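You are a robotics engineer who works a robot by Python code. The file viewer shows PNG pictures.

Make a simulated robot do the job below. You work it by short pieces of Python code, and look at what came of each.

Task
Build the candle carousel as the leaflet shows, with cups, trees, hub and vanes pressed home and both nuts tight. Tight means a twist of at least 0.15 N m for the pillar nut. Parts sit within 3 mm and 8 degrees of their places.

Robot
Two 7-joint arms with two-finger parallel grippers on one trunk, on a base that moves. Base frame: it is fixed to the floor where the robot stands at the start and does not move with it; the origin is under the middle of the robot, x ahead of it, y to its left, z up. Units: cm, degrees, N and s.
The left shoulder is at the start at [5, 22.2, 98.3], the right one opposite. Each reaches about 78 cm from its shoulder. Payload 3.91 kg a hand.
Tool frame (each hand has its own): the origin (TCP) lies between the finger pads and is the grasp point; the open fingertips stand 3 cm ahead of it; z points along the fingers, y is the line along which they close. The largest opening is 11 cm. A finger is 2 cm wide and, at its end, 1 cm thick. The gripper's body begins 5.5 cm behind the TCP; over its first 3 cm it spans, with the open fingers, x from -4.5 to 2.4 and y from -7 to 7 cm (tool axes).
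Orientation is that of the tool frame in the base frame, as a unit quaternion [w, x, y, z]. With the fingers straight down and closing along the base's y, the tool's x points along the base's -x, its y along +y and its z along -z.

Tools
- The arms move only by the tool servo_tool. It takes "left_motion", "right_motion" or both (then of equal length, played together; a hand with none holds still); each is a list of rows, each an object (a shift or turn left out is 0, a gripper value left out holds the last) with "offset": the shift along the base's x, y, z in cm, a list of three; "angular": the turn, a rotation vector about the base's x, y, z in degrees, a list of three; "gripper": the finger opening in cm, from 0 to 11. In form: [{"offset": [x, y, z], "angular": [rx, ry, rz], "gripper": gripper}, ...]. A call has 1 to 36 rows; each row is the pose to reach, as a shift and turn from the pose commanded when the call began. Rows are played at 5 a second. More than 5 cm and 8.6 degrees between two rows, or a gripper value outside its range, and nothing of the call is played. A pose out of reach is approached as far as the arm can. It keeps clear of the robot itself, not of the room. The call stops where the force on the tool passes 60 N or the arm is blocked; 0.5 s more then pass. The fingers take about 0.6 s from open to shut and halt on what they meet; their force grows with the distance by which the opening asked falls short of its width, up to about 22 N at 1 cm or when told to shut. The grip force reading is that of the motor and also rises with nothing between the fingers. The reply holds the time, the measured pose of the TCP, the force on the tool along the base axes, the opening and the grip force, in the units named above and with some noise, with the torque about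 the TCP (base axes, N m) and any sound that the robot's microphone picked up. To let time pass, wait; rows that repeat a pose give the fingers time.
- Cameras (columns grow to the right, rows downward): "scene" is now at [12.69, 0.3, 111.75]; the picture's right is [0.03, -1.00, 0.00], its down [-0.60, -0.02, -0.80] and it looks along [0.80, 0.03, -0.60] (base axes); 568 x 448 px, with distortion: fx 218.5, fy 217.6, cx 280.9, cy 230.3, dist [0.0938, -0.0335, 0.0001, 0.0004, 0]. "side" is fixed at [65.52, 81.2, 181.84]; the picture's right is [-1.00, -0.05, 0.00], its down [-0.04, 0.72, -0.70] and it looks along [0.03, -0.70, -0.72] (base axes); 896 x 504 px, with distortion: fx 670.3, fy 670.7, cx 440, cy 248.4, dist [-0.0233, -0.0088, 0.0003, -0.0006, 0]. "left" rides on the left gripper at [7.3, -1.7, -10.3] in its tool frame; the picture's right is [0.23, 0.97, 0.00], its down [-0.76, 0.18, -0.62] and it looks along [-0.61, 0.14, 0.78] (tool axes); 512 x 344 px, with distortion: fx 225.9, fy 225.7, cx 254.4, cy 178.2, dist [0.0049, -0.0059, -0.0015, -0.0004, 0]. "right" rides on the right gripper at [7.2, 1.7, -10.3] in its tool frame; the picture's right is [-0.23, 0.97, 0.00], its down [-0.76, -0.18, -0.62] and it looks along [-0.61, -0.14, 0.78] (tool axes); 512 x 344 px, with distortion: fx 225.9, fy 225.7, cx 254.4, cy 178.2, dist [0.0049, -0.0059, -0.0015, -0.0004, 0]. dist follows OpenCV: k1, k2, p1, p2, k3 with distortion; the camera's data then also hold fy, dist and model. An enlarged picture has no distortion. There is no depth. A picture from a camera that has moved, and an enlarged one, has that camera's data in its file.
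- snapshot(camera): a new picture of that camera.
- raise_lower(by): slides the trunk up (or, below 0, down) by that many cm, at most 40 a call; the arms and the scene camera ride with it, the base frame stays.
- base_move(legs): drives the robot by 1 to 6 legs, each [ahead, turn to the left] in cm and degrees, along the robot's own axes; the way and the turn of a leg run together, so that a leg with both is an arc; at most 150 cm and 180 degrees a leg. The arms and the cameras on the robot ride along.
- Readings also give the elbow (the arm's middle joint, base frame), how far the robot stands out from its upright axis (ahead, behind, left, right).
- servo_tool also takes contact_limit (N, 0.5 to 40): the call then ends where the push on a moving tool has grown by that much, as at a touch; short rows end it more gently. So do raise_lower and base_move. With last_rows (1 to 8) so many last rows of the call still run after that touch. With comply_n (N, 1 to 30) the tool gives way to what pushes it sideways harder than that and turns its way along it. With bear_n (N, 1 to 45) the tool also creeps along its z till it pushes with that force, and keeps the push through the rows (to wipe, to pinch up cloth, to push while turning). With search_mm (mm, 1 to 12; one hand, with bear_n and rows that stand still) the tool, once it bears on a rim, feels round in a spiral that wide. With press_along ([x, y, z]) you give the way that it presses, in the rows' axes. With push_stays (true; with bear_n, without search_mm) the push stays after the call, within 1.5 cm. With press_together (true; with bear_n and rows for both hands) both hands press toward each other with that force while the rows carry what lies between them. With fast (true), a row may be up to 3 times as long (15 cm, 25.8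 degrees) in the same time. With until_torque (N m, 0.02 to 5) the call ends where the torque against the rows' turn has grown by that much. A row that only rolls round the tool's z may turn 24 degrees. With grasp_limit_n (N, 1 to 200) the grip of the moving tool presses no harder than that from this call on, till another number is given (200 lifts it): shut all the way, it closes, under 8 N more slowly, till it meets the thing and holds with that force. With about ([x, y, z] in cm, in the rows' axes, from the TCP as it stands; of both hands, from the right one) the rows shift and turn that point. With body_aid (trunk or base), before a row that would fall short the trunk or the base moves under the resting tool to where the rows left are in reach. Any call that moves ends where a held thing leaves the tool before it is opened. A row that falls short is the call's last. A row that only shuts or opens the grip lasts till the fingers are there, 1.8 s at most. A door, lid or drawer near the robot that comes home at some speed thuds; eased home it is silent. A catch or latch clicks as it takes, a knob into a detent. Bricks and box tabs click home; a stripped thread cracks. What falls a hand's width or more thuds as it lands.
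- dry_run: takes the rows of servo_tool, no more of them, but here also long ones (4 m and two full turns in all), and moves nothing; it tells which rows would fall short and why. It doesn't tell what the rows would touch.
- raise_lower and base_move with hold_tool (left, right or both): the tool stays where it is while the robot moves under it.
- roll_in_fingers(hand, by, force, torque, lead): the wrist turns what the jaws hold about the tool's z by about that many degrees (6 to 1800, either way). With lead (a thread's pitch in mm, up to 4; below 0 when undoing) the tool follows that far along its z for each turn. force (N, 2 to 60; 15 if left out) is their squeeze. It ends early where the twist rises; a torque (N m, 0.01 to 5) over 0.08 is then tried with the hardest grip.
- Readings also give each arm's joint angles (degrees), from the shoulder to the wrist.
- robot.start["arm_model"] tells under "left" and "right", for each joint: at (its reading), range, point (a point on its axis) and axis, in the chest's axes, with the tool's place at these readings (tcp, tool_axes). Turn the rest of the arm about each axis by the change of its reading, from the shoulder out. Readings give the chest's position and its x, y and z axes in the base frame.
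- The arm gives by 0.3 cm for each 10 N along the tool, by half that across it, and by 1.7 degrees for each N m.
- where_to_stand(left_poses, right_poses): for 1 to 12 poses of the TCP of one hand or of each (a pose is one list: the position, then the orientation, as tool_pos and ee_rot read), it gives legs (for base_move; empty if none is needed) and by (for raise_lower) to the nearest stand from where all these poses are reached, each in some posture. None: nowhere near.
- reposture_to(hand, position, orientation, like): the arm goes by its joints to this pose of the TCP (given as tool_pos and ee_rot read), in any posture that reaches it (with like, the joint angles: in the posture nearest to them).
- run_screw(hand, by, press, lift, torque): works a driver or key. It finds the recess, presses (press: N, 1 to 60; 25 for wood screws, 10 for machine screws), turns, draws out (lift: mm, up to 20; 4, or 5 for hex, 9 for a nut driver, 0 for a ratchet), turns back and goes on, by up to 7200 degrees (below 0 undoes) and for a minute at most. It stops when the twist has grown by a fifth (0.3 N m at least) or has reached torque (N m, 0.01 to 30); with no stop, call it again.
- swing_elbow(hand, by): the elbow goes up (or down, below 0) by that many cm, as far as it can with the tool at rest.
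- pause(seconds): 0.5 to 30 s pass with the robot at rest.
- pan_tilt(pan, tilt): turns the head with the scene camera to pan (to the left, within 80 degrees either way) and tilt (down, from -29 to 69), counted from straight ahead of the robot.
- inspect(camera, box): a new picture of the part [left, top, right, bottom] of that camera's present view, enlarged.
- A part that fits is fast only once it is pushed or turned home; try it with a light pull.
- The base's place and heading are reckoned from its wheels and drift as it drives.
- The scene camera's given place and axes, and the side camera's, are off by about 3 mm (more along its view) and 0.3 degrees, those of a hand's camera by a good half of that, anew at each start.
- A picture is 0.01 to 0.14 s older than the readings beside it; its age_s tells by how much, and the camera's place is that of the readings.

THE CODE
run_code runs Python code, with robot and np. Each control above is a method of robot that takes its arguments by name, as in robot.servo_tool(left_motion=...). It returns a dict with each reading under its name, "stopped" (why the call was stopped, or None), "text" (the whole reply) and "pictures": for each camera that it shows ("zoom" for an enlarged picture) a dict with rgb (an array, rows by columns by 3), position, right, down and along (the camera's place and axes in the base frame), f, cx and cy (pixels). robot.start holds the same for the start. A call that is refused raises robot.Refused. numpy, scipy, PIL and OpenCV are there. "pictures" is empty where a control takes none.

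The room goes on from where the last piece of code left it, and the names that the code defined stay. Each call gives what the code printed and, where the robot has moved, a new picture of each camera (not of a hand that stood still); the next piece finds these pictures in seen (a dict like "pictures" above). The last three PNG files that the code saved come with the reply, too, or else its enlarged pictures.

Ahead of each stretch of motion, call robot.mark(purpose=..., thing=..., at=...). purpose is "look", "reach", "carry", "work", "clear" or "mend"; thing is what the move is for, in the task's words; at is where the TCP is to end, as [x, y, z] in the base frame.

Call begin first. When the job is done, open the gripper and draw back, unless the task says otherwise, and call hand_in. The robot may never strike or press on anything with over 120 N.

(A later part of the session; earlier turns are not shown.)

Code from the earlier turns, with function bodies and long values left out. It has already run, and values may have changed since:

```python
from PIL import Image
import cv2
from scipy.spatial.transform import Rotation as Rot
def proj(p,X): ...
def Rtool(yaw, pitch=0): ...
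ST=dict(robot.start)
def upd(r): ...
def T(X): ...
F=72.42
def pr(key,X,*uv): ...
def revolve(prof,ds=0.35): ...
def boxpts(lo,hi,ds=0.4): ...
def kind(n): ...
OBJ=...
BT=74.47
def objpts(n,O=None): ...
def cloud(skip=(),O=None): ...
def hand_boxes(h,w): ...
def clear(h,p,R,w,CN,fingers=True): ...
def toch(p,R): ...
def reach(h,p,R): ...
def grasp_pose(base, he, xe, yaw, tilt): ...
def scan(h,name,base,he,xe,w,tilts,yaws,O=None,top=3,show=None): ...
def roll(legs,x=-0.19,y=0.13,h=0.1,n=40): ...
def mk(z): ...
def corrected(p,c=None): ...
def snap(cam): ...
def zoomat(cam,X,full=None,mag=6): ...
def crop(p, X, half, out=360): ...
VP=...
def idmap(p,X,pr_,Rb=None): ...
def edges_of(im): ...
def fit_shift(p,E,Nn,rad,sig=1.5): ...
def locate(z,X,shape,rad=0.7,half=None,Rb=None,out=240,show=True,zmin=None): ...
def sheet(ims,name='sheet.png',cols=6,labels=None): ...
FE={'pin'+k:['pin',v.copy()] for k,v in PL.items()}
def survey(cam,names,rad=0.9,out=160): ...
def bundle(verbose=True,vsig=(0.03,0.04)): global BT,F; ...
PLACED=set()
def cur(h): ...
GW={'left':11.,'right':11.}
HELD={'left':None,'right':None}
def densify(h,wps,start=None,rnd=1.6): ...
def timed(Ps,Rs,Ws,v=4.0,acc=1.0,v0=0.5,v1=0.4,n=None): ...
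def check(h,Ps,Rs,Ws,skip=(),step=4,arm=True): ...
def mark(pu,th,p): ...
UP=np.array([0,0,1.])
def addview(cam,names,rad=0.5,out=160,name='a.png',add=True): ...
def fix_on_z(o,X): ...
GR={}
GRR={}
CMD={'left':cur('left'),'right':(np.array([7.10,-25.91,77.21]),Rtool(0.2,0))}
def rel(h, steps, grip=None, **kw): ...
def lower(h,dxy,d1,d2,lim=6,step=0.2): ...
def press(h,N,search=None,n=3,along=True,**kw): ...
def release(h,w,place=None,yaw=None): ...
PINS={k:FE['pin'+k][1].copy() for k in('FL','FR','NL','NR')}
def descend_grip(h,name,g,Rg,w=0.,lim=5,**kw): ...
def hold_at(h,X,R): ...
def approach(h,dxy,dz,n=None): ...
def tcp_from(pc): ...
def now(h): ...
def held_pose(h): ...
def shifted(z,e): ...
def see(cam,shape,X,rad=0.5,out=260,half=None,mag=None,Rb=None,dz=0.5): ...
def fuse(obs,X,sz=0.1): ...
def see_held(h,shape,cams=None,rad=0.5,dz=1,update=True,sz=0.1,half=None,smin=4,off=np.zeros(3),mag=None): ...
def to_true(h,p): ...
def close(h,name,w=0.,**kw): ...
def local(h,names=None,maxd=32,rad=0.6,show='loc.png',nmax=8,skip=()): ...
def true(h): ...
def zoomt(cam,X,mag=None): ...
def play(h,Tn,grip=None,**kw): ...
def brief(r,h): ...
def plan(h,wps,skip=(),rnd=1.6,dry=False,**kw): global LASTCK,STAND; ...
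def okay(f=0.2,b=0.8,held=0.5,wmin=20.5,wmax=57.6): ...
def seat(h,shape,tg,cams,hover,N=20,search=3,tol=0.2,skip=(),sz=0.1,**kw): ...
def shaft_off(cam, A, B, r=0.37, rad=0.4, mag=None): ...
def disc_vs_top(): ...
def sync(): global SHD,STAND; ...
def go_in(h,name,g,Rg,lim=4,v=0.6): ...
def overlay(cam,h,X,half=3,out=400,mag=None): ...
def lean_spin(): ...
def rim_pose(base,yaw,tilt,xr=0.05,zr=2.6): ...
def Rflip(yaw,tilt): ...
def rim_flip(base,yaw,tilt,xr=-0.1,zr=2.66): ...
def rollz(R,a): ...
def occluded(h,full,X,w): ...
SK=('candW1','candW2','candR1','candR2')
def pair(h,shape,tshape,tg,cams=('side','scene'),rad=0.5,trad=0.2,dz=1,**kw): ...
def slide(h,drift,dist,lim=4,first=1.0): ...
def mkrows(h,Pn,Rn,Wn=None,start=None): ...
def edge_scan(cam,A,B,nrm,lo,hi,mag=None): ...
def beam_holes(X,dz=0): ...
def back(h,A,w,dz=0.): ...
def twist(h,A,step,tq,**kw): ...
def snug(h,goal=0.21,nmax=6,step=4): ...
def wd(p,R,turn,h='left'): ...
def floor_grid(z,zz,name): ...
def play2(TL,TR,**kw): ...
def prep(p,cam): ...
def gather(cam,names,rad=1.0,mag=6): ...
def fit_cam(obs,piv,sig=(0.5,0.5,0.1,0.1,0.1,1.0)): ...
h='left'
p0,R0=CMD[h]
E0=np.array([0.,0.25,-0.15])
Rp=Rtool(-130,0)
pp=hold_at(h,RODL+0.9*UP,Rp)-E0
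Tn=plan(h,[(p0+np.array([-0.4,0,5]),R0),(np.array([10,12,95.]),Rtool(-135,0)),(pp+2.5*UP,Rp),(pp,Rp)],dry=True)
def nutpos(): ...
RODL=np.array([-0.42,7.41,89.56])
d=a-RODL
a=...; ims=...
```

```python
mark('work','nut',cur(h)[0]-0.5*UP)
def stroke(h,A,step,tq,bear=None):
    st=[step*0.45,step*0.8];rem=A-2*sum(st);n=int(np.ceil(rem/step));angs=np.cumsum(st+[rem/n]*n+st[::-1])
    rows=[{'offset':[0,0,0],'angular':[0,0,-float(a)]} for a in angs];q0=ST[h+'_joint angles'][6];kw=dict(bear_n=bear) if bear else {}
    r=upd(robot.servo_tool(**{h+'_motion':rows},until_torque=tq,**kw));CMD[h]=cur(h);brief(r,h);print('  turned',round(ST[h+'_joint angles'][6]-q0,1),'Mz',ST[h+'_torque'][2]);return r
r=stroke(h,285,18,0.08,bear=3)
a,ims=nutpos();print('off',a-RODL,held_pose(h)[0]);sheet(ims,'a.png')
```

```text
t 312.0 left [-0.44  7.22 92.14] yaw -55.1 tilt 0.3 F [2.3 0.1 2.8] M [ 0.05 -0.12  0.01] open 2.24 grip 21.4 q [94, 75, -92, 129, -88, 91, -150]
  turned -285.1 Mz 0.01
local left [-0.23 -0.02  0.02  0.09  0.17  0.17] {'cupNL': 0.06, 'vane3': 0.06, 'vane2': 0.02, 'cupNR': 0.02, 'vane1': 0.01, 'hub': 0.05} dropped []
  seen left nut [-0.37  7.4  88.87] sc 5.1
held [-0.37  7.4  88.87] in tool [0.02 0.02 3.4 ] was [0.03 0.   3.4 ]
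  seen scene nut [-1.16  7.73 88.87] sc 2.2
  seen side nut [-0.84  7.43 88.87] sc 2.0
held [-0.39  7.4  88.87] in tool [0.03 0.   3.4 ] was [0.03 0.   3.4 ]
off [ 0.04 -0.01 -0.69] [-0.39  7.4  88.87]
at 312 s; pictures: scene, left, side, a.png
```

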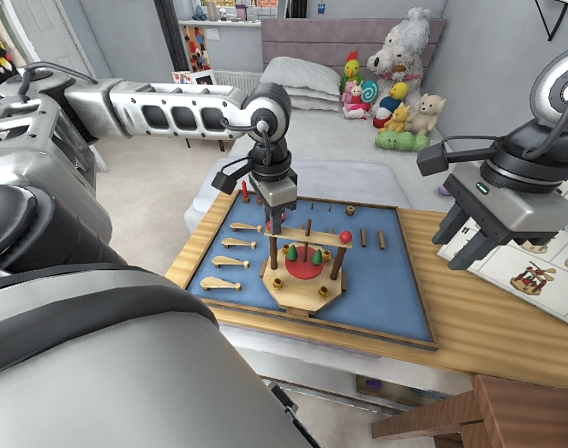

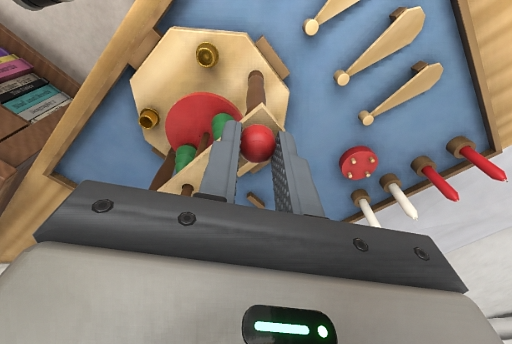

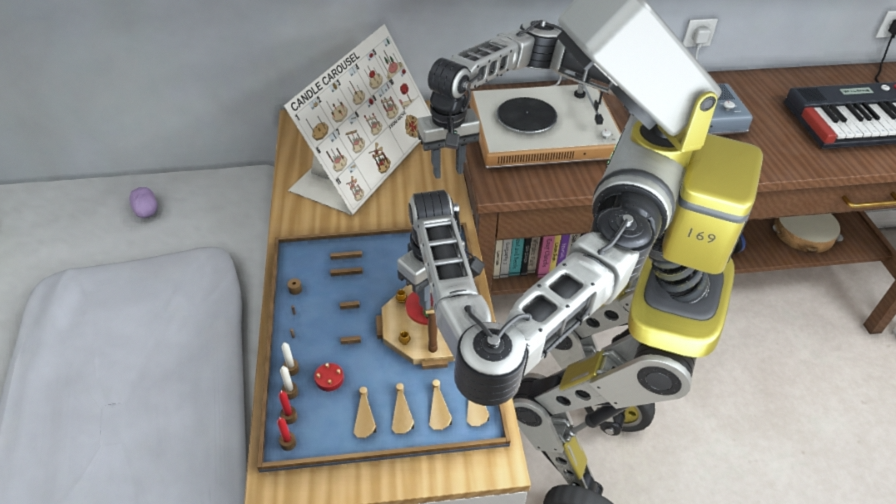

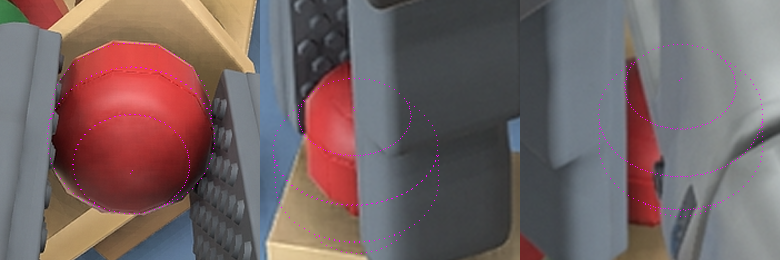

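```python
def back(h,A,w,lim=200):
    n=int(np.ceil(A/21))
    while True:
        t=np.arange(1,n+1)/n;s=0.6*t+0.4*(1-np.cos(np.pi*t))/2
        if np.diff(np.r_[0,s]).max()*A<=23.8: break
        n+=1
    rows=[{'gripper':w}]+[{'offset':[0,0,0],'angular':[0,0,float(a*A)],'gripper':w} for a in s]+[{'offset':[0,0,0],'angular':[0,0,float(A)],'gripper':0}]
    r=upd(robot.servo_tool(**{h+'_motion':rows},grasp_limit_n=lim));CMD[h]=cur(h);GW[h]=0;brief(r,h);return r
for i in range(2):
    r=back(h,295,3.3,lim=12)
    if r['stopped']: break
    r=stroke(h,295,18,0.08)
    if r['stopped']: break
local(h,maxd=40,skip=SK+('rodL',),show=None)
Xn=np.array([RODL[0],RODL[1],88.7]);ob=[see(c,'nut',Xn,0.4,dz=1)[1] for c in ['left','side','scene']];print(fuse([o for o in ob if o['sc']>3],Xn,0.5),true(h)[0])
sheet([o['im'] for o in ob],'a.png')
```

```text
t 316.9 left [-0.23  7.24 92.07] yaw -119.8 tilt 0.0 F [ 1.2 -0.2 -0.4] M [-0.05 -0.03 -0.01] open 2.26 grip 10.4 q [83, 75, -80, 129, -89, 94, 146]
t 321.3 left [-0.44  7.25 92.01] yaw -54.8 tilt 0.2 F [ 0.6 -0.8  0.2] M [ 0.02  0.03 -0.06] open 2.26 grip 10.7 q [73, 74, -69, 129, -90, 96, -149]
  turned -295.1 Mz -0.06
t 326.7 left [-0.42  7.21 92.19] yaw -119.9 tilt -0.2 F [0.5 0.6 2.9] M [ 0.04  0.06 -0.04] open 2.26 grip 10.7 q [66, 73, -60, 129, -91, 100, 146]
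t 330.7 left [-0.26  7.36 92.16] yaw -54.8 tilt 0.0 F [ 0.6  0.8 -0.4] M [-0.01  0.01  0.03] open 2.26 grip 10.6 q [65, 73, -59, 129, -91, 99, -150]
  turned -295.6 Mz 0.03
local left [-0.23 -0.09 -0.    0.04  0.15  0.12] {'cupNL': 0.04, 'vane3': 0.06, 'vane2': 0.01, 'cupNR': 0.02, 'vane1': 0.01, 'hub': 0.06} dropped []
  seen left nut [-0.38  7.38 88.7 ] sc 5.1
  seen side nut [-0.88  6.94 88.7 ] sc 1.8
  seen scene nut [-0.45  7.47 88.7 ] sc 2.2
[-0.39  7.39 88.72] [-0.42  7.43 92.18]
at 331 s; pictures: scene, side, a.png
```

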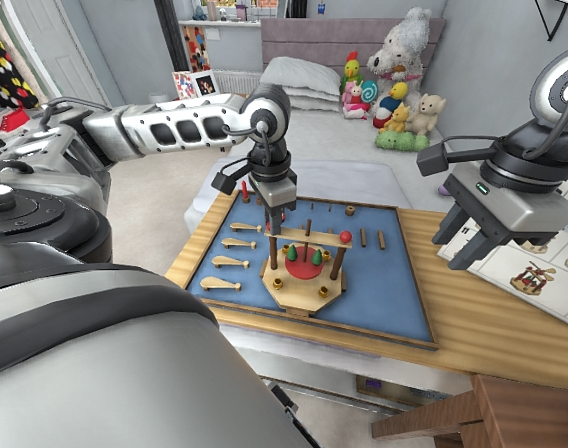

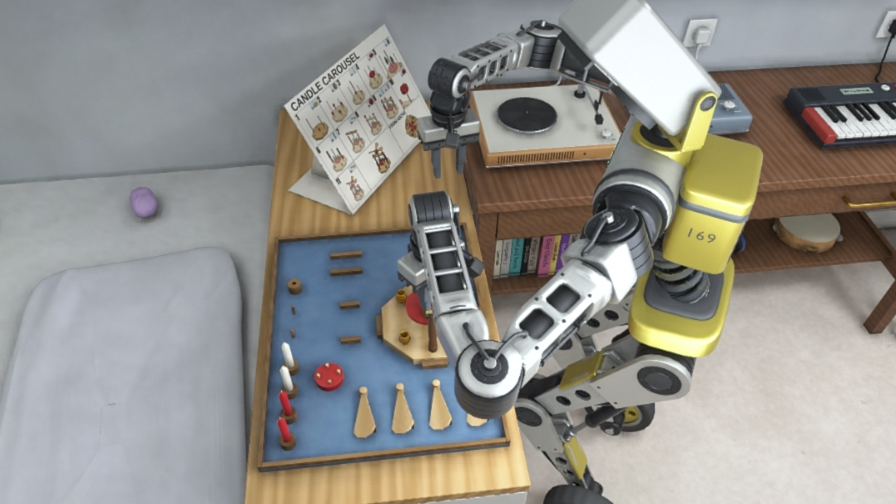

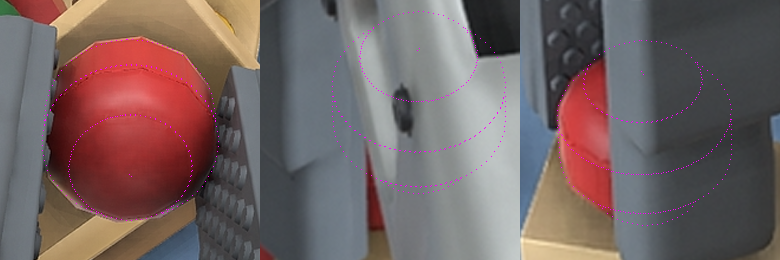

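```python
def snug(h,goal=0.21,nmax=6,step=4):
    for i in range(nmax):
        r=upd(robot.servo_tool(**{h+'_motion':[{'offset':[0,0,0],'angular':[0,0,-step]}]}));CMD[h]=(CMD[h][0],Rot.from_euler('z',-step,degrees=True)*CMD[h][1]);m=ST[h+'_torque'][2]
        print('j7',ST[h+'_joint angles'][6],'Mz',m,'F',ST[h+'_wrist_force'],'open',ST[h+'_opening'],r['stopped'],[l for l in r['text'].split('\n') if 'heard' in l])
        if m>=goal or r['stopped'] or 'heard' in r['text']: break
    return r
r=back(h,300,3.3,lim=200)
if not r['stopped']:
    r=stroke(h,300,11,0.12);print(ST['left_elbow'])
    if r['stopped'] and 'torque' in r['stopped'] and ST['left_joint angles'][6]>-150: r=snug(h,0.21,4,4)
```

```text
t 335.0 left [-0.36  7.3  92.11] yaw -114.8 tilt 0.1 F [-0.1  0.3 -0.1] M [0.02 0.02 0.03] open 2.22 grip 21.9 q [64, 73, -59, 129, -92, 99, 150]
t 342.4 left [-0.39  7.31 92.06] yaw -14.1 tilt 0.0 F [-0.9  0.6  0.1] M [ 0.    0.02 -0.1 ] open 2.21 grip 22.5 q [62, 73, -57, 129, -93, 100, -109]
   >> stopped in row 25 (left hand): the torque grew by the amount asked; the commanded pose is now the measured one
  turned -259.3 Mz -0.1
[61.83, 31.31, 106.49]
j7 -112.4 Mz 0.15 F [-0.8, -0.2, 0.4] open 2.21 None []
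j7 -116.4 Mz 0.18 F [0.9, 0.1, 0.1] open 2.21 None []
j7 -120.0 Mz 0.17 F [-0.3, 0.6, -0.1] open 2.21 None []
j7 -124.2 Mz 0.16 F [1.4, -0.3, -0.7] open 2.21 None []
at 345 s; pictures: scene, left, side
```

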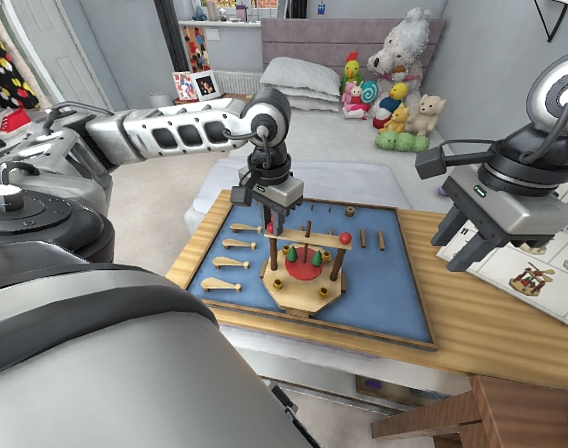

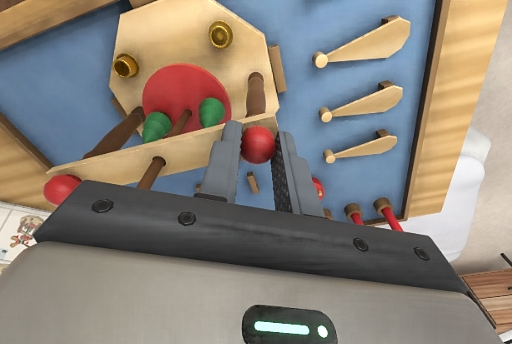

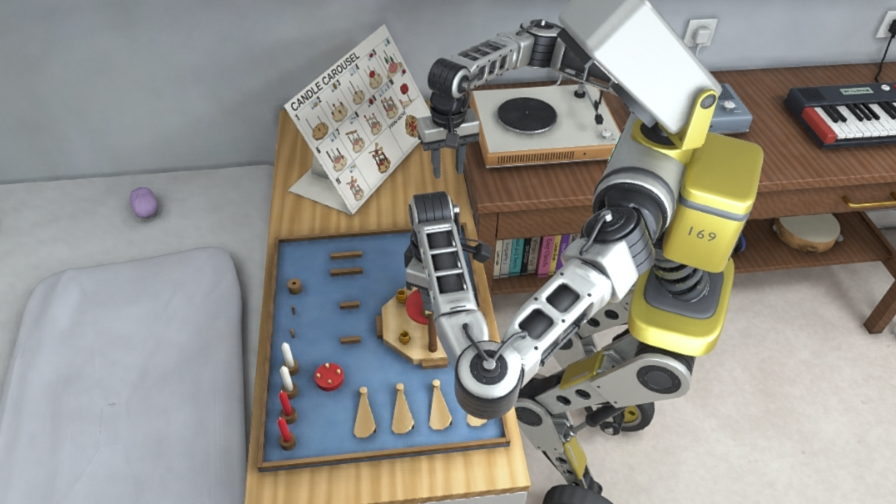

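```python
def nutzoom(h):
    z=robot.inspect(camera=h,box=[216,115,301,172])['pictures']['zoom'];return z['rgb']
def corner_phase(im):
    g=im.astype(float);m=((g[...,0]-g[...,1])>35).astype(np.uint8);m=cv2.morphologyEx(m,cv2.MORPH_OPEN,np.ones((3,3),np.uint8))
    return m
i0=nutzoom(h)
r=upd(robot.servo_tool(left_motion=[{'angular':[0,0,-a]} for a in (3.5,7,10)]));CMD[h]=(CMD[h][0],Rot.from_euler('z',-10,degrees=True)*CMD[h][1]);brief(r,h)
i1=nutzoom(h)
Image.fromarray(np.hstack([i0[:,80:432],i1[:,80:432],np.clip(128+2*(i1.astype(int)-i0),0,255).astype(np.uint8)[:,80:432]])).resize((1584,516),Image.LANCZOS).save('a.png')
```

```text
t 345.6 left [-0.45  7.3  92.08] yaw -39.7 tilt 0.0 F [-0.  -0.7  0.7] M [-0.04 -0.04  0.2 ] open 2.21 grip 22.3 q [61, 73, -57, 129, -93, 100, -134]
at 346 s; pictures: scene, left, side, a.png
```

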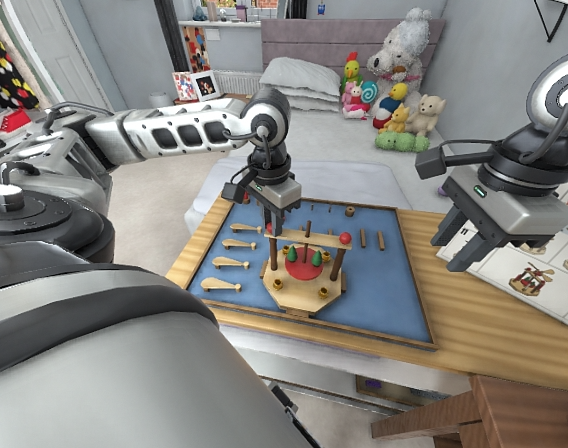

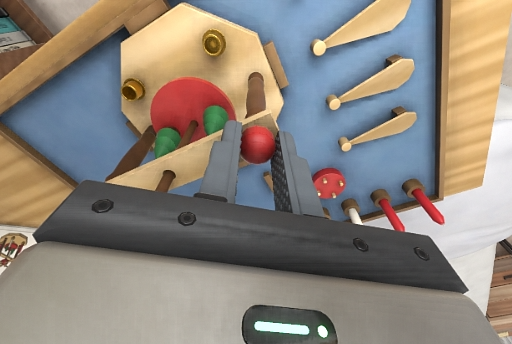

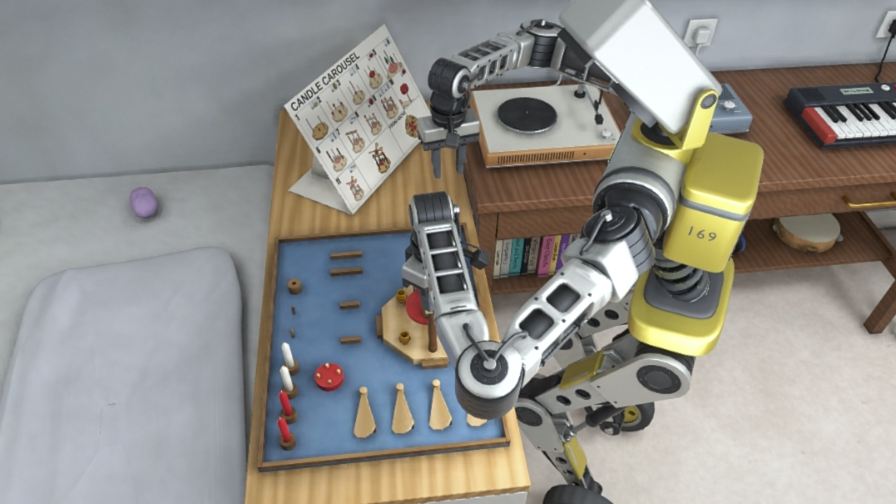

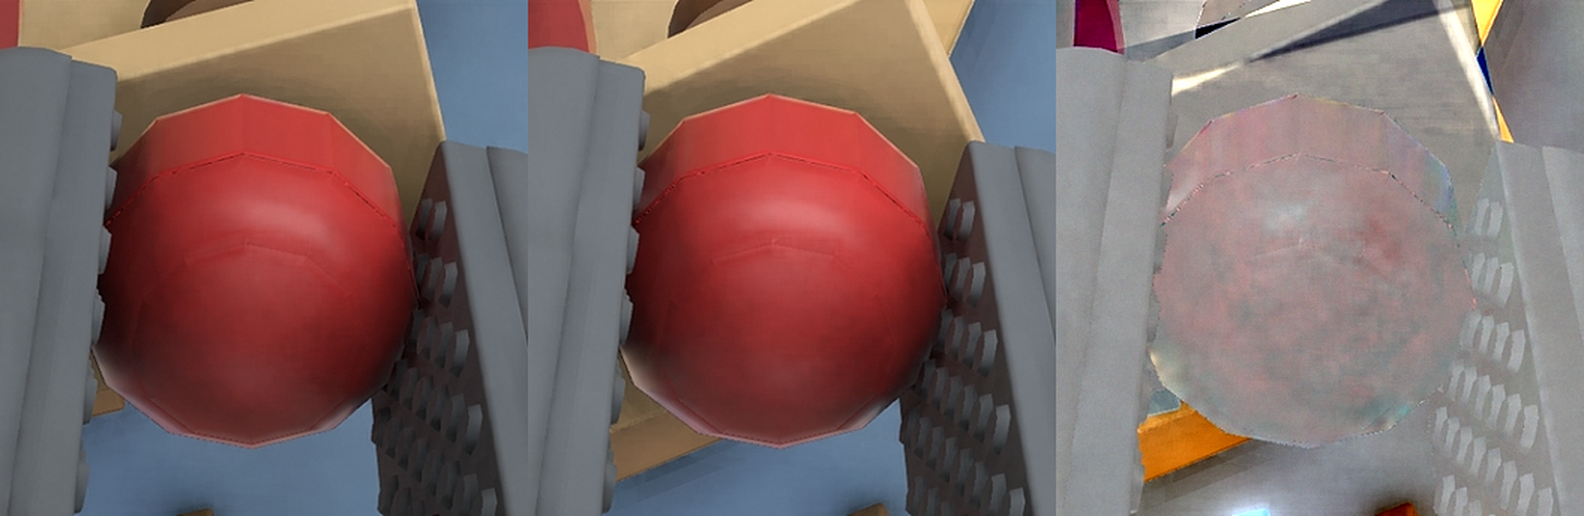

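```python
r=upd(robot.servo_tool(left_motion=[{'angular':[0,0,-a]} for a in (4,8,12,15)]));CMD[h]=(CMD[h][0],Rot.from_euler('z',-15,degrees=True)*CMD[h][1]);brief(r,h)
i2=nutzoom(h)
Image.fromarray(np.hstack([i1[:,80:432],i2[:,80:432]])).save('a.png')
OBJ['nutL']=[np.array([-0.42,7.41,88.63]),0.];PLACED.add('nutL');HELD[h]=None;FE.pop('rodL',None);FE['nutL']=('nut',OBJ['nutL'][0].copy())
# grips for the candles: clearance at the holder and at the cup against heading
for n in SK:
    CN_=cloud(skip=(n,'hold'+n));out=[]
    for yaw in range(-15,271,15):
        p,R=grasp_pose(OBJ[n][0],6.0,0,yaw,0);f,b=clear(h,p,R,2.6,CN_);out.append((yaw,min(f[0],b[0])))
    print(n,[(y,c) for y,c in out if c<1.5])
CNp=cloud(skip=SK)
for cn in ['NL','NR','FL','FR']:
    tg=np.r_[PINS[cn][:2],BT+1.1]
    for he in (6.0,6.8):
        out=[]
        for yaw in range(-45,271,15):
            R=Rtool(yaw,0);p=tg+(he+3)*UP;m=min(min(clear(h,p+dz*UP,R,2.4,CNp)[0][0],clear(h,p+dz*UP,R,2.4,CNp)[1][0]) for dz in (0,2));out.append((yaw,round(m,1)))
        print(cn,he,[(y,c) for y,c in out if c>0.9])
```

```text
t 346.6 left [-0.41  7.29 92.08] yaw -54.3 tilt -0.3 F [-0.   1.1 -0.2] M [0.02 0.03 0.2 ] open 2.24 grip 21.9 q [61, 73, -56, 129, -93, 100, -149]
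candW1 []
candW2 []
candR1 []
candR2 []
NL 6.0 [(165, 1.4), (180, 2.2), (195, 1.4), (210, 1.4), (225, 1.4), (240, 1.2)]
NL 6.8 [(-15, 1.4), (0, 1.3), (15, 1.4), (30, 1.4), (45, 1.3), (60, 1.2), (165, 1.8), (180, 2.4), (195, 1.4), (210, 1.4), (225, 1.4), (240, 1.2)]
NR 6.0 [(120, 1.3), (135, 1.5), (150, 1.3), (165, 1.4), (180, 2.1), (195, 1.4)]
NR 6.8 [(-45, 1.3), (-30, 1.3), (-15, 1.4), (0, 1.3), (15, 1.4), (120, 1.3), (135, 1.5), (150, 1.3), (165, 1.4), (180, 2.4), (195, 1.7)]
FL 6.0 [(-45, 1.2), (-30, 1.2), (-15, 1.2), (0, 1.9), (15, 1.2)]
FL 6.8 [(-45, 1.2), (-30, 1.2), (-15, 1.2), (0, 2.2), (15, 1.5), (120, 1.0), (135, 1.2), (150, 1.2), (165, 1.2), (180, 1.2), (195, 1.4)]
FR 6.0 [(-15, 1.2), (0, 1.9), (15, 1.1), (30, 1.2), (45, 1.2), (60, 1.0)]
FR 6.8 [(-15, 1.6), (0, 2.2), (15, 1.1), (30, 1.2), (45, 1.2), (60, 1.0), (165, 1.4), (180, 1.2), (195, 1.1), (210, 1.2), (225, 1.2), (240, 1.0)]
at 347 s; pictures: scene, left, side, a.png
```

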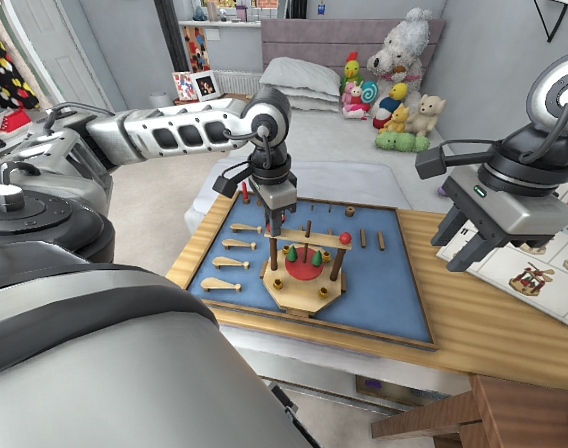

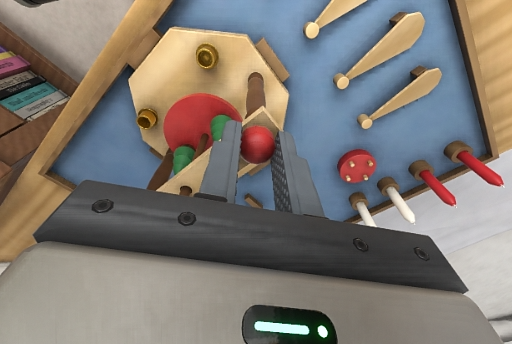

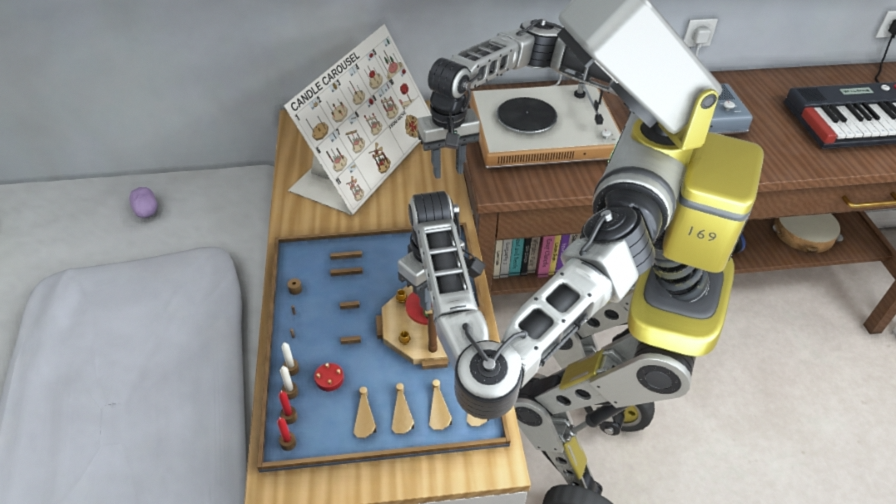

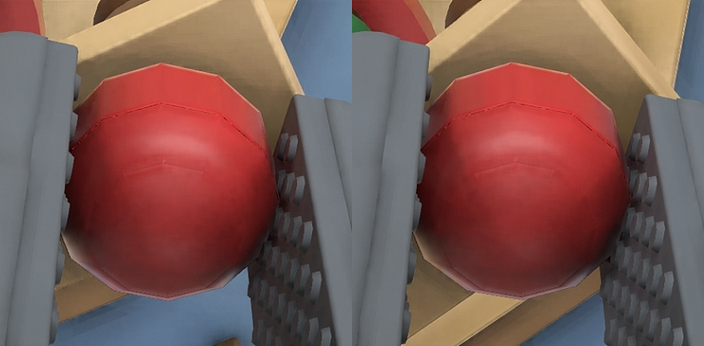

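```python
VP['candbot']=[(0.68,0),(0.68,2.6)]
def locate(z,X,shape,rad=0.7,half=None,Rb=None,out=240,show=True,zmin=None):
    pr_=VP[shape] if isinstance(shape,str) else shape
    zs_=[a[1] for a in pr_];mid=np.array([0,0,(min(zs_)+max(zs_))/2]);
    if isinstance(shape,str) and shape.endswith('top'): mid=np.array([0,0,-0.5])
    if isinstance(shape,str) and shape=='candbot': mid=np.array([0,0,0.4])
    Xm=X+mid;half=half or max(max(a[0] for a in pr_),(max(zs_)-min(zs_))/2)+rad+0.2
    c=crop(z,Xm,half,out);E,Nn=edges_of(idmap(c,X,pr_,Rb))
    if isinstance(shape,str) and shape in('rodtop','spintop','piltop','cand','candbot','candtop'):
        lo=proj(c,X+[0,0,max(zs_) if shape=='candbot' else min(zs_)]);r=pr_[0][0]*out/(2*half)*(1.15 if shape=='candbot' else 1.25);k=np.linalg.norm(E-lo,axis=1)>r;E,Nn=E[k],Nn[k]
    sh,sc=fit_shift(c,E,Nn,rad*out/(2*half));uv=proj(c,Xm)+sh
    im=c['rgb'].copy()
    for x,y in np.round(E[::2]+sh).astype(int):
        if 0<=x<out and 0<=y<out: im[y,x]=(255,0,255)
    cc={k:v for k,v in c.items() if k!='rgb'}
    return dict(p=cc,uv=uv,mid=mid,sc=sc,im=im,cam=z['cam'],sh=sh*2*half/out)
HE=6.7;E0=np.array([-0.1,0.12,-0.1])
def cand_top(n,cams):
    X=OBJ[n][0];ob=[see(c,[(0.68,6.6),(0.68,7.7),(0.25,8.6)],X,0.45,dz=7.6,half=1.8)[1] for c in cams];return fuse([o for o in ob if o['sc']>4],X,0.08),[o['im'] for o in ob]
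mark('clear','nut',cur(h)[0]+4*UP)
r=upd(robot.servo_tool(left_motion=[{'gripper':3.4}]));GW[h]=3.4;brief(r,h);CMD[h]=cur(h);p0,R0=CMD[h]
n='candW2';Rg=Rtool(15,0);g=OBJ[n][0]+(HE+3)*UP
Tn=plan(h,[(p0+4.5*UP,R0),(np.array([12,8,95.5]),Rtool(-20,0),3.0),(g-E0+np.array([-1,0,7]),Rg,2.8),(g-E0+2.6*UP,Rg,2.8)],skip=('nutL',n),dry=True)
if okay():
    mark('reach','candle',g);r=play(h,Tn);local(h,maxd=40,skip=SK,show='b.png');a,ims=cand_top(n,['left','scene']);print(a-OBJ[n][0],true(h)[0]-g);sheet(ims,'a.png')
```

```text
t 347.1 left [-0.42  7.29 92.07] yaw -54.8 tilt -0.1 F [ 0.6  0.4 -0.3] M [-0.02  0.    0.  ] open 3.44 grip 0.1 q [61, 73, -56, 129, -93, 100, -150]
check {'f': (0.42, 'tip', 'beam', 0.0), 'b': (4, '', '', 0.0), 'held': (9,), 'arm': (9,), 'w': (28.9, 56.0)} 0.0 [72.0, 41.0, -60.0, 43.0, -112.0, 92.0, -135.0] rows 14
dry: every row is in reach
t 350.3 left [27.21  7.66 84.82] yaw 14.8 tilt -0.0 F [ 0.3 -1.   0. ] M [0.   0.03 0.02] open 2.82 grip 0.1 q [72, 41, -60, 43, -112, 92, -135]
   miss [-0.02  0.01 -0.25]
local left [ 0.04 -0.04 -0.03 -0.16 -0.02  0.05] {'holdcandW2': 0.03, 'holdcandW1': 0.02, 'hub': 0.04, 'holdcandR2': 0.01, 'holdcandR1': 0.03} dropped []
  seen left  [27.22  7.83 72.67] sc 6.0
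  seen scene  [27.21  7.78 72.67] sc 5.1
[0.08 0.04 0.  ] [0.18 0.13 2.54]
at 350 s; pictures: scene, left, side, b.png, a.png
```

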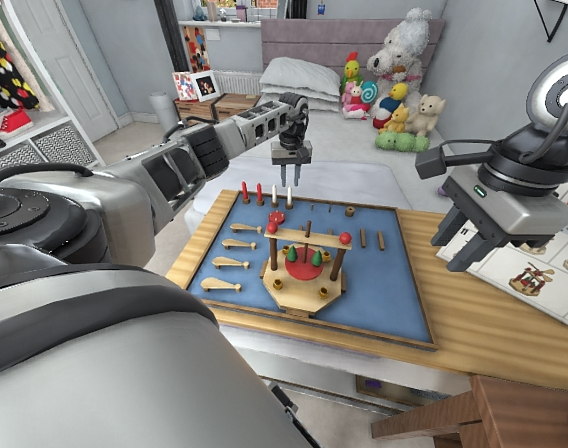

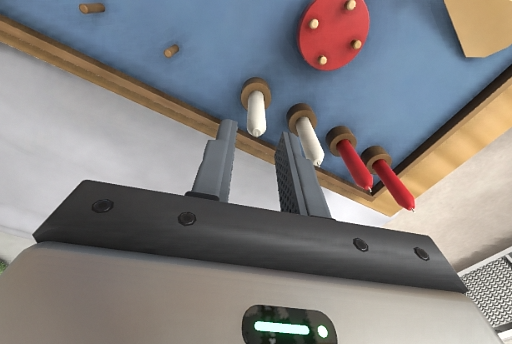

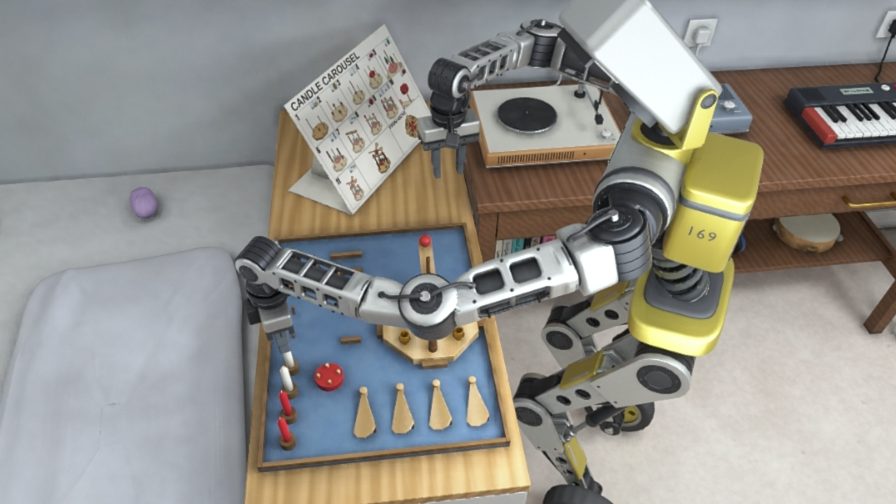

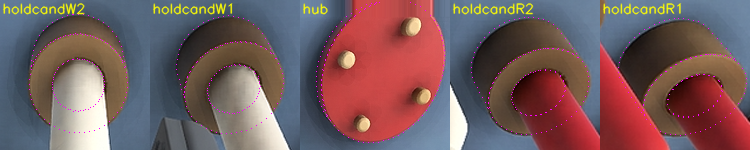

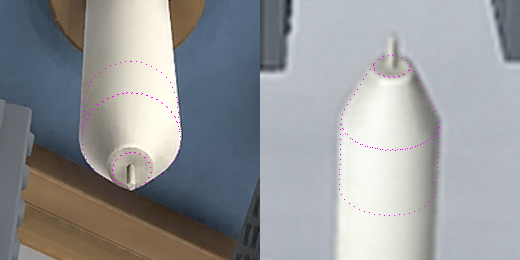

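```python
print(T(ST['left_elbow']))
def cand_grip(n,a,Rg):
    OBJ[n][0]=np.r_[a[:2],F];g=OBJ[n][0]+(HE+3)*UP
    t=to_true(h,g);p0=CMD[h][0];mid=np.r_[t[:2],p0[2]-0.35*(p0[2]-t[2])]
    Tn=plan(h,[(mid,Rg),(t,Rg)],rnd=0.3,skip=(n,),v=0.6,v0=0.4,v1=0.3);r=play(h,Tn,contact_limit=3)
    if r['stopped']: return False
    r=upd(robot.servo_tool(**{h+'_motion':[{'gripper':0}]}));GW[h]=0;brief(r,h);FE.pop(n,None);local(h,maxd=40,skip=SK,show=None)
    p,R=true(h);GR[h]=R.inv().apply(OBJ[n][0]-p);GRR[h]=R.inv();print('   in tool',GR[h])
    HELD[h]=(n,R.inv().apply(objpts(n)-p)-[0,GR[h][1],0]);GR[h][1]=0
    return 1.0<ST[h+'_opening']<1.5
def cand_meas(cn,cams=('left','scene'),smin=3):
    local(h,maxd=40,skip=SK+('cup'+cn,),show=None)
    X,Rb=held_pose(h);ob=[see(c,'candbot',X,0.5,dz=0.8,half=1.9)[1] for c in cams];a=fuse([o for o in ob if o['sc']>smin],X,0.12)
    oc=[see(c,'cup',PINS[cn],0.25,dz=2,half=1.9)[1] for c in cams];b=fuse([o for o in oc if o['sc']>4],PINS[cn],0.03)
    print('candle',a,'pred',X,'cup',b,PINS[cn],'diff',a-b);return a,b,[o['im'] for o in ob+oc]
CUPTOP=77.4
if cand_grip(n,a,Rg):
    cn='NR';Rp=Rtool(-42,0);tg=np.r_[PINS[cn][:2],CUPTOP];pp=hold_at(h,tg+1.0*UP,Rp)-E0;p0,R0=CMD[h];zt=HE+3
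    Tn=plan(h,[(p0+5*UP,R0),(np.array([8,-3,92.5+zt]),Rtool(-15,0)),(np.r_[pp[:2]+[0.3,0],93+zt],Rp),(pp+6*UP,Rp),(pp,Rp)],skip=('hold'+n,),dry=True)
    if okay():
        mark('carry','candle',hold_at(h,np.r_[PINS[cn][:2],BT+1.1],Rp));r=play(h,Tn);print(T(ST['left_elbow']))
        a,b,ims=cand_meas(cn);sheet(ims,'a.png')
```

```text
[  1.4   20.3  103.94]
check {'f': (2.13, 'finger', 'candW1', 1.0), 'b': (4, '', '', 0.0), 'held': (9,), 'arm': (9,), 'w': (56.0, 56.3)} 0.0 [70.0, 40.0, -60.0, 41.0, -112.0, 89.0, -136.0] rows 5
t 351.7 left [27.32  7.65 82.38] yaw 14.8 tilt 0.0 F [ 0.2 -0.2 -0.1] M [-0.02 -0.04  0.  ] open 2.82 grip 0.1 q [70, 40, -61, 41, -112, 89, -136]
   miss [ 0.19  0.1  -0.15]
t 352.2 left [27.32  7.65 82.4 ] yaw 14.8 tilt 0.0 F [0.3 0.7 0.7] M [ 0.02 -0.04  0.02] open 1.25 grip 22.0 q [70, 40, -61, 41, -112, 89, -136]
local left [ 0.11 -0.12 -0.01 -0.2  -0.02  0.01] {'holdcandW2': 0.03, 'holdcandW1': 0.03, 'hub': 0.03, 'holdcandR2': 0.01, 'holdcandR1': 0.03} dropped []
   in tool [0.07 0.05 9.79]
check {'f': (1.75, 'finger', 'beam', 0.98), 'b': (1.82, 'rail', 'spin', 1.0), 'held': (1.13, 'cupF', 1.0), 'arm': (8.6, 'spin', 1.0), 'w': (31.1, 56.3)} 0.02 [68.0, 44.0, -72.0, 123.0, -102.0, 101.0, -115.0] rows 18
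dry: every row is in reach
t 356.3 left [-5.92 -5.34 88.09] yaw -41.9 tilt 0.1 F [-0.2 -0.2  0.5] M [ 0.05  0.   -0.02] open 1.25 grip 21.9 q [83, 46, -89, 124, -96, 89, -113]
   miss [-0.06  0.12 -0.2 ]
[  1.52  22.49 107.45]
local left [-0.25 -0.15 -0.14 -0.09 -0.02 -0.12] {'cupNL': 0.04, 'vane3': 0.04, 'vane2': 0.01} dropped []
  seen left candbot [-6.03 -5.3  78.28] sc 14.9
  seen scene candbot [-5.83 -5.2  78.28] sc 13.8
  seen left cup [-6.08 -5.32 74.76] sc 7.0
  seen scene cup [-6.02 -5.25 74.76] sc 7.4
candle [-5.99 -5.23 78.41] pred [-6.07 -5.34 78.28] cup [-6.05 -5.29 74.76] [-6.01 -5.29 74.76] diff [0.06 0.06 3.65]
at 356 s; pictures: scene, left, side, a.png
```

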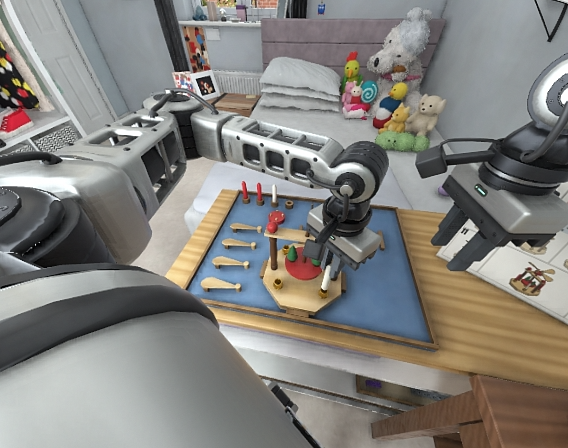

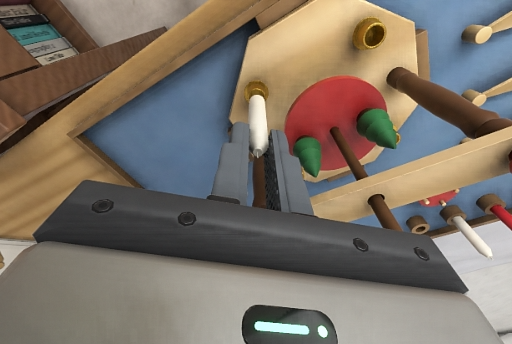

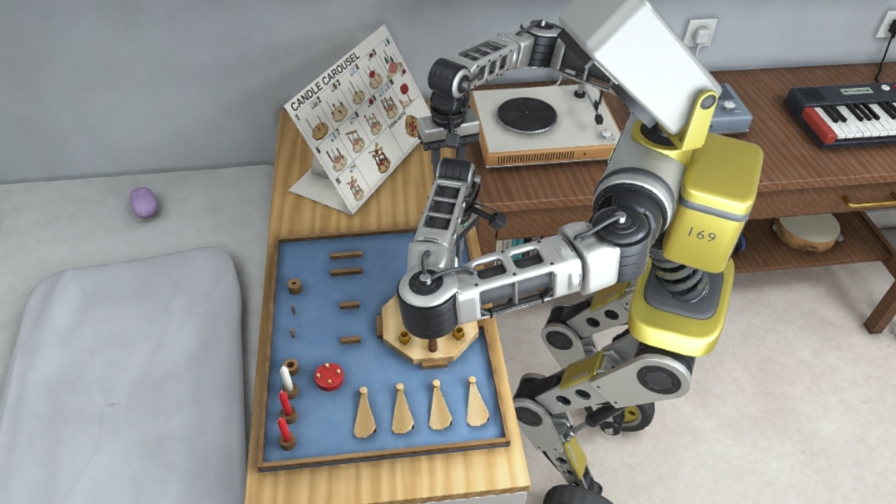

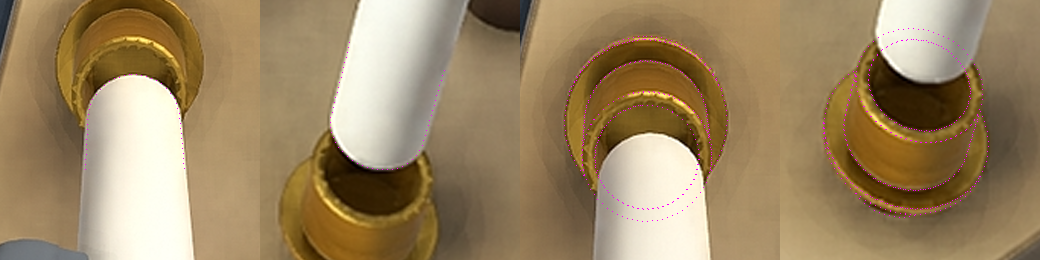

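```python
r=lower(h,-(a-b)[:2]*0.7,0.7,2.3,lim=3,step=0.25)
local(h,maxd=40,skip=SK+('cup'+cn,),show=None);X=held_pose(h)[0];print(X,X[2]-BT)
c0=np.r_[PINS[cn][:2],78.5]
sheet([crop(zoomt(c,c0,6 if c!='left' else 3),c0,4,450)['rgb'] for c in ['scene','left']],'a.png')
```

```text
t 359.4 left [-5.9  -5.55 85.5 ] yaw -41.9 tilt 0.2 F [0.7 0.5 0.1] M [ 0.05 -0.02  0.02] open 1.25 grip 22.1 q [80, 46, -91, 123, -100, 87, -113]
   >> stopped in row 12 (left hand): the force on the tool changed by as much as was asked; the commanded pose now lies on the row's line, as far along as the tool got
   miss [ 0.   -0.05  0.21]
local left [-0.18 -0.13 -0.16 -0.11  0.07 -0.13] {'cupNL': 0.02, 'vane2': 0.03, 'vane1': 0.01} dropped []
[-6.03 -5.43 75.68] 0.9252389262840097
at 359 s; pictures: scene, left, side, a.png
```

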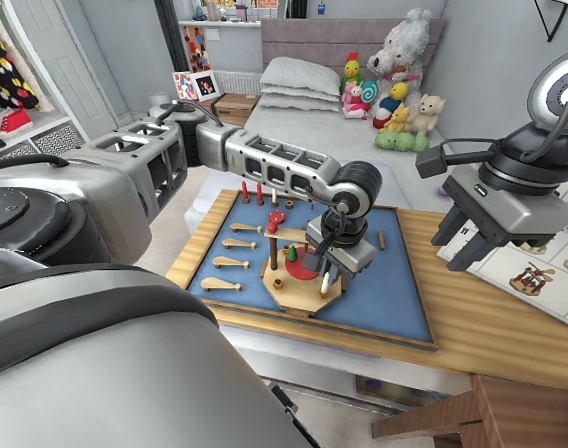

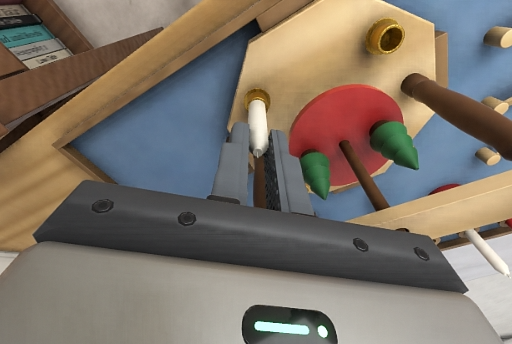

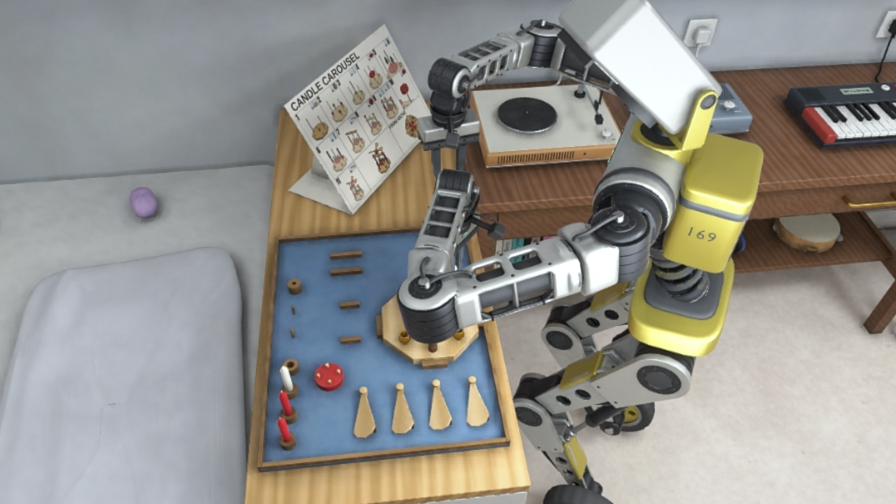

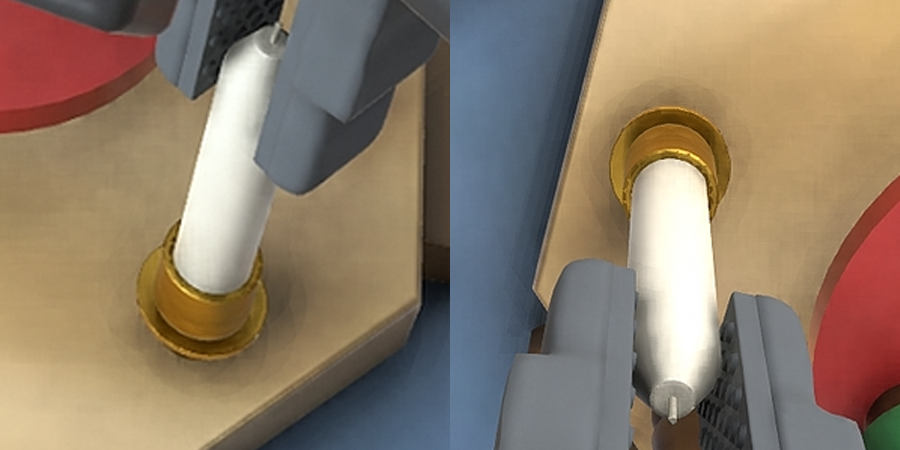

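```python
def cand_release(cn,w=2.6):
    n=HELD[h][0];mark('clear','candle',cur(h)[0]+9*UP);release(h,w,place=np.r_[PINS[cn][:2],BT+1.0],yaw=0.);CMD[h]=cur(h) if np.linalg.norm(cur(h)[0]-CMD[h][0])>0.3 else CMD[h];return n
def cand_reach(n,yaw,via,skip=()):
    Rg=Rtool(yaw,0);g=OBJ[n][0]+(HE+3)*UP
    Tn=plan(h,via+[(g-E0+np.array([-1,0,7]),Rg,2.8),(g-E0+2.6*UP,Rg,2.8)],skip=(n,)+tuple(skip),dry=True)
    if not okay(): return None,Rg
    mark('reach','candle',g);r=play(h,Tn);local(h,maxd=40,skip=SK,show=None);a,ims=cand_top(n,['left','scene']);print(a-OBJ[n][0],true(h)[0]-g,'elbow',T(ST['left_elbow']));sheet(ims,'b.png')
    return (a if not r['stopped'] else None),Rg
last=cand_release(cn);p0,R0=CMD[h]
n='candR1';E0=np.array([0.0,0.0,-0.1])
a,Rg=cand_reach(n,30,[(p0+np.array([0,0,7]),R0),(p0+np.array([0.5,0,13.5]),R0),(np.array([7,4,99.]),Rtool(-15,0))])
c0=np.r_[PINS['NR'][:2],80.5];sheet([crop(zoomt('scene',c0,5),c0,6,450)['rgb']],'a.png')
```

```text
t 359.7 left [-5.9  -5.55 85.5 ] yaw -41.9 tilt 0.2 F [ 0.1 -0.   0. ] M [ 0.01 -0.02  0.03] open 2.67 grip 0.0 q [80, 46, -91, 123, -100, 87, -113]
check {'f': (0.52, 'tip', 'candW2', 0.0), 'b': (1.14, 'box', 'nutR', 0.0), 'held': (9,), 'arm': (7.4, 'spin', 0.0), 'w': (31.0, 55.5)} 0.01 [80.0, 61.0, -86.0, 46.0, -90.0, 83.0, -133.0] rows 19
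dry: every row is in reach
t 364.0 left [26.98 23.62 84.98] yaw 30.2 tilt -0.4 F [0.7 0.2 0.1] M [-0.02  0.02  0.01] open 2.79 grip 0.0 q [78, 60, -82, 45, -92, 84, -134]
   miss [-0.22  0.19 -0.09]
local left [ 0.2  -0.    0.01 -0.02 -0.05  0.07] {'holdcandR1': 0.01, 'holdcandR2': 0.02} dropped []
  seen left  [27.28 23.54 72.67] sc 5.3
  seen scene  [27.37 23.48 72.67] sc 7.7
[0.09 0.06 0.03] [-0.05  0.41  2.79] elbow [ -0.9   29.47 107.4 ]
at 364 s; pictures: scene, left, side, b.png, a.png
```

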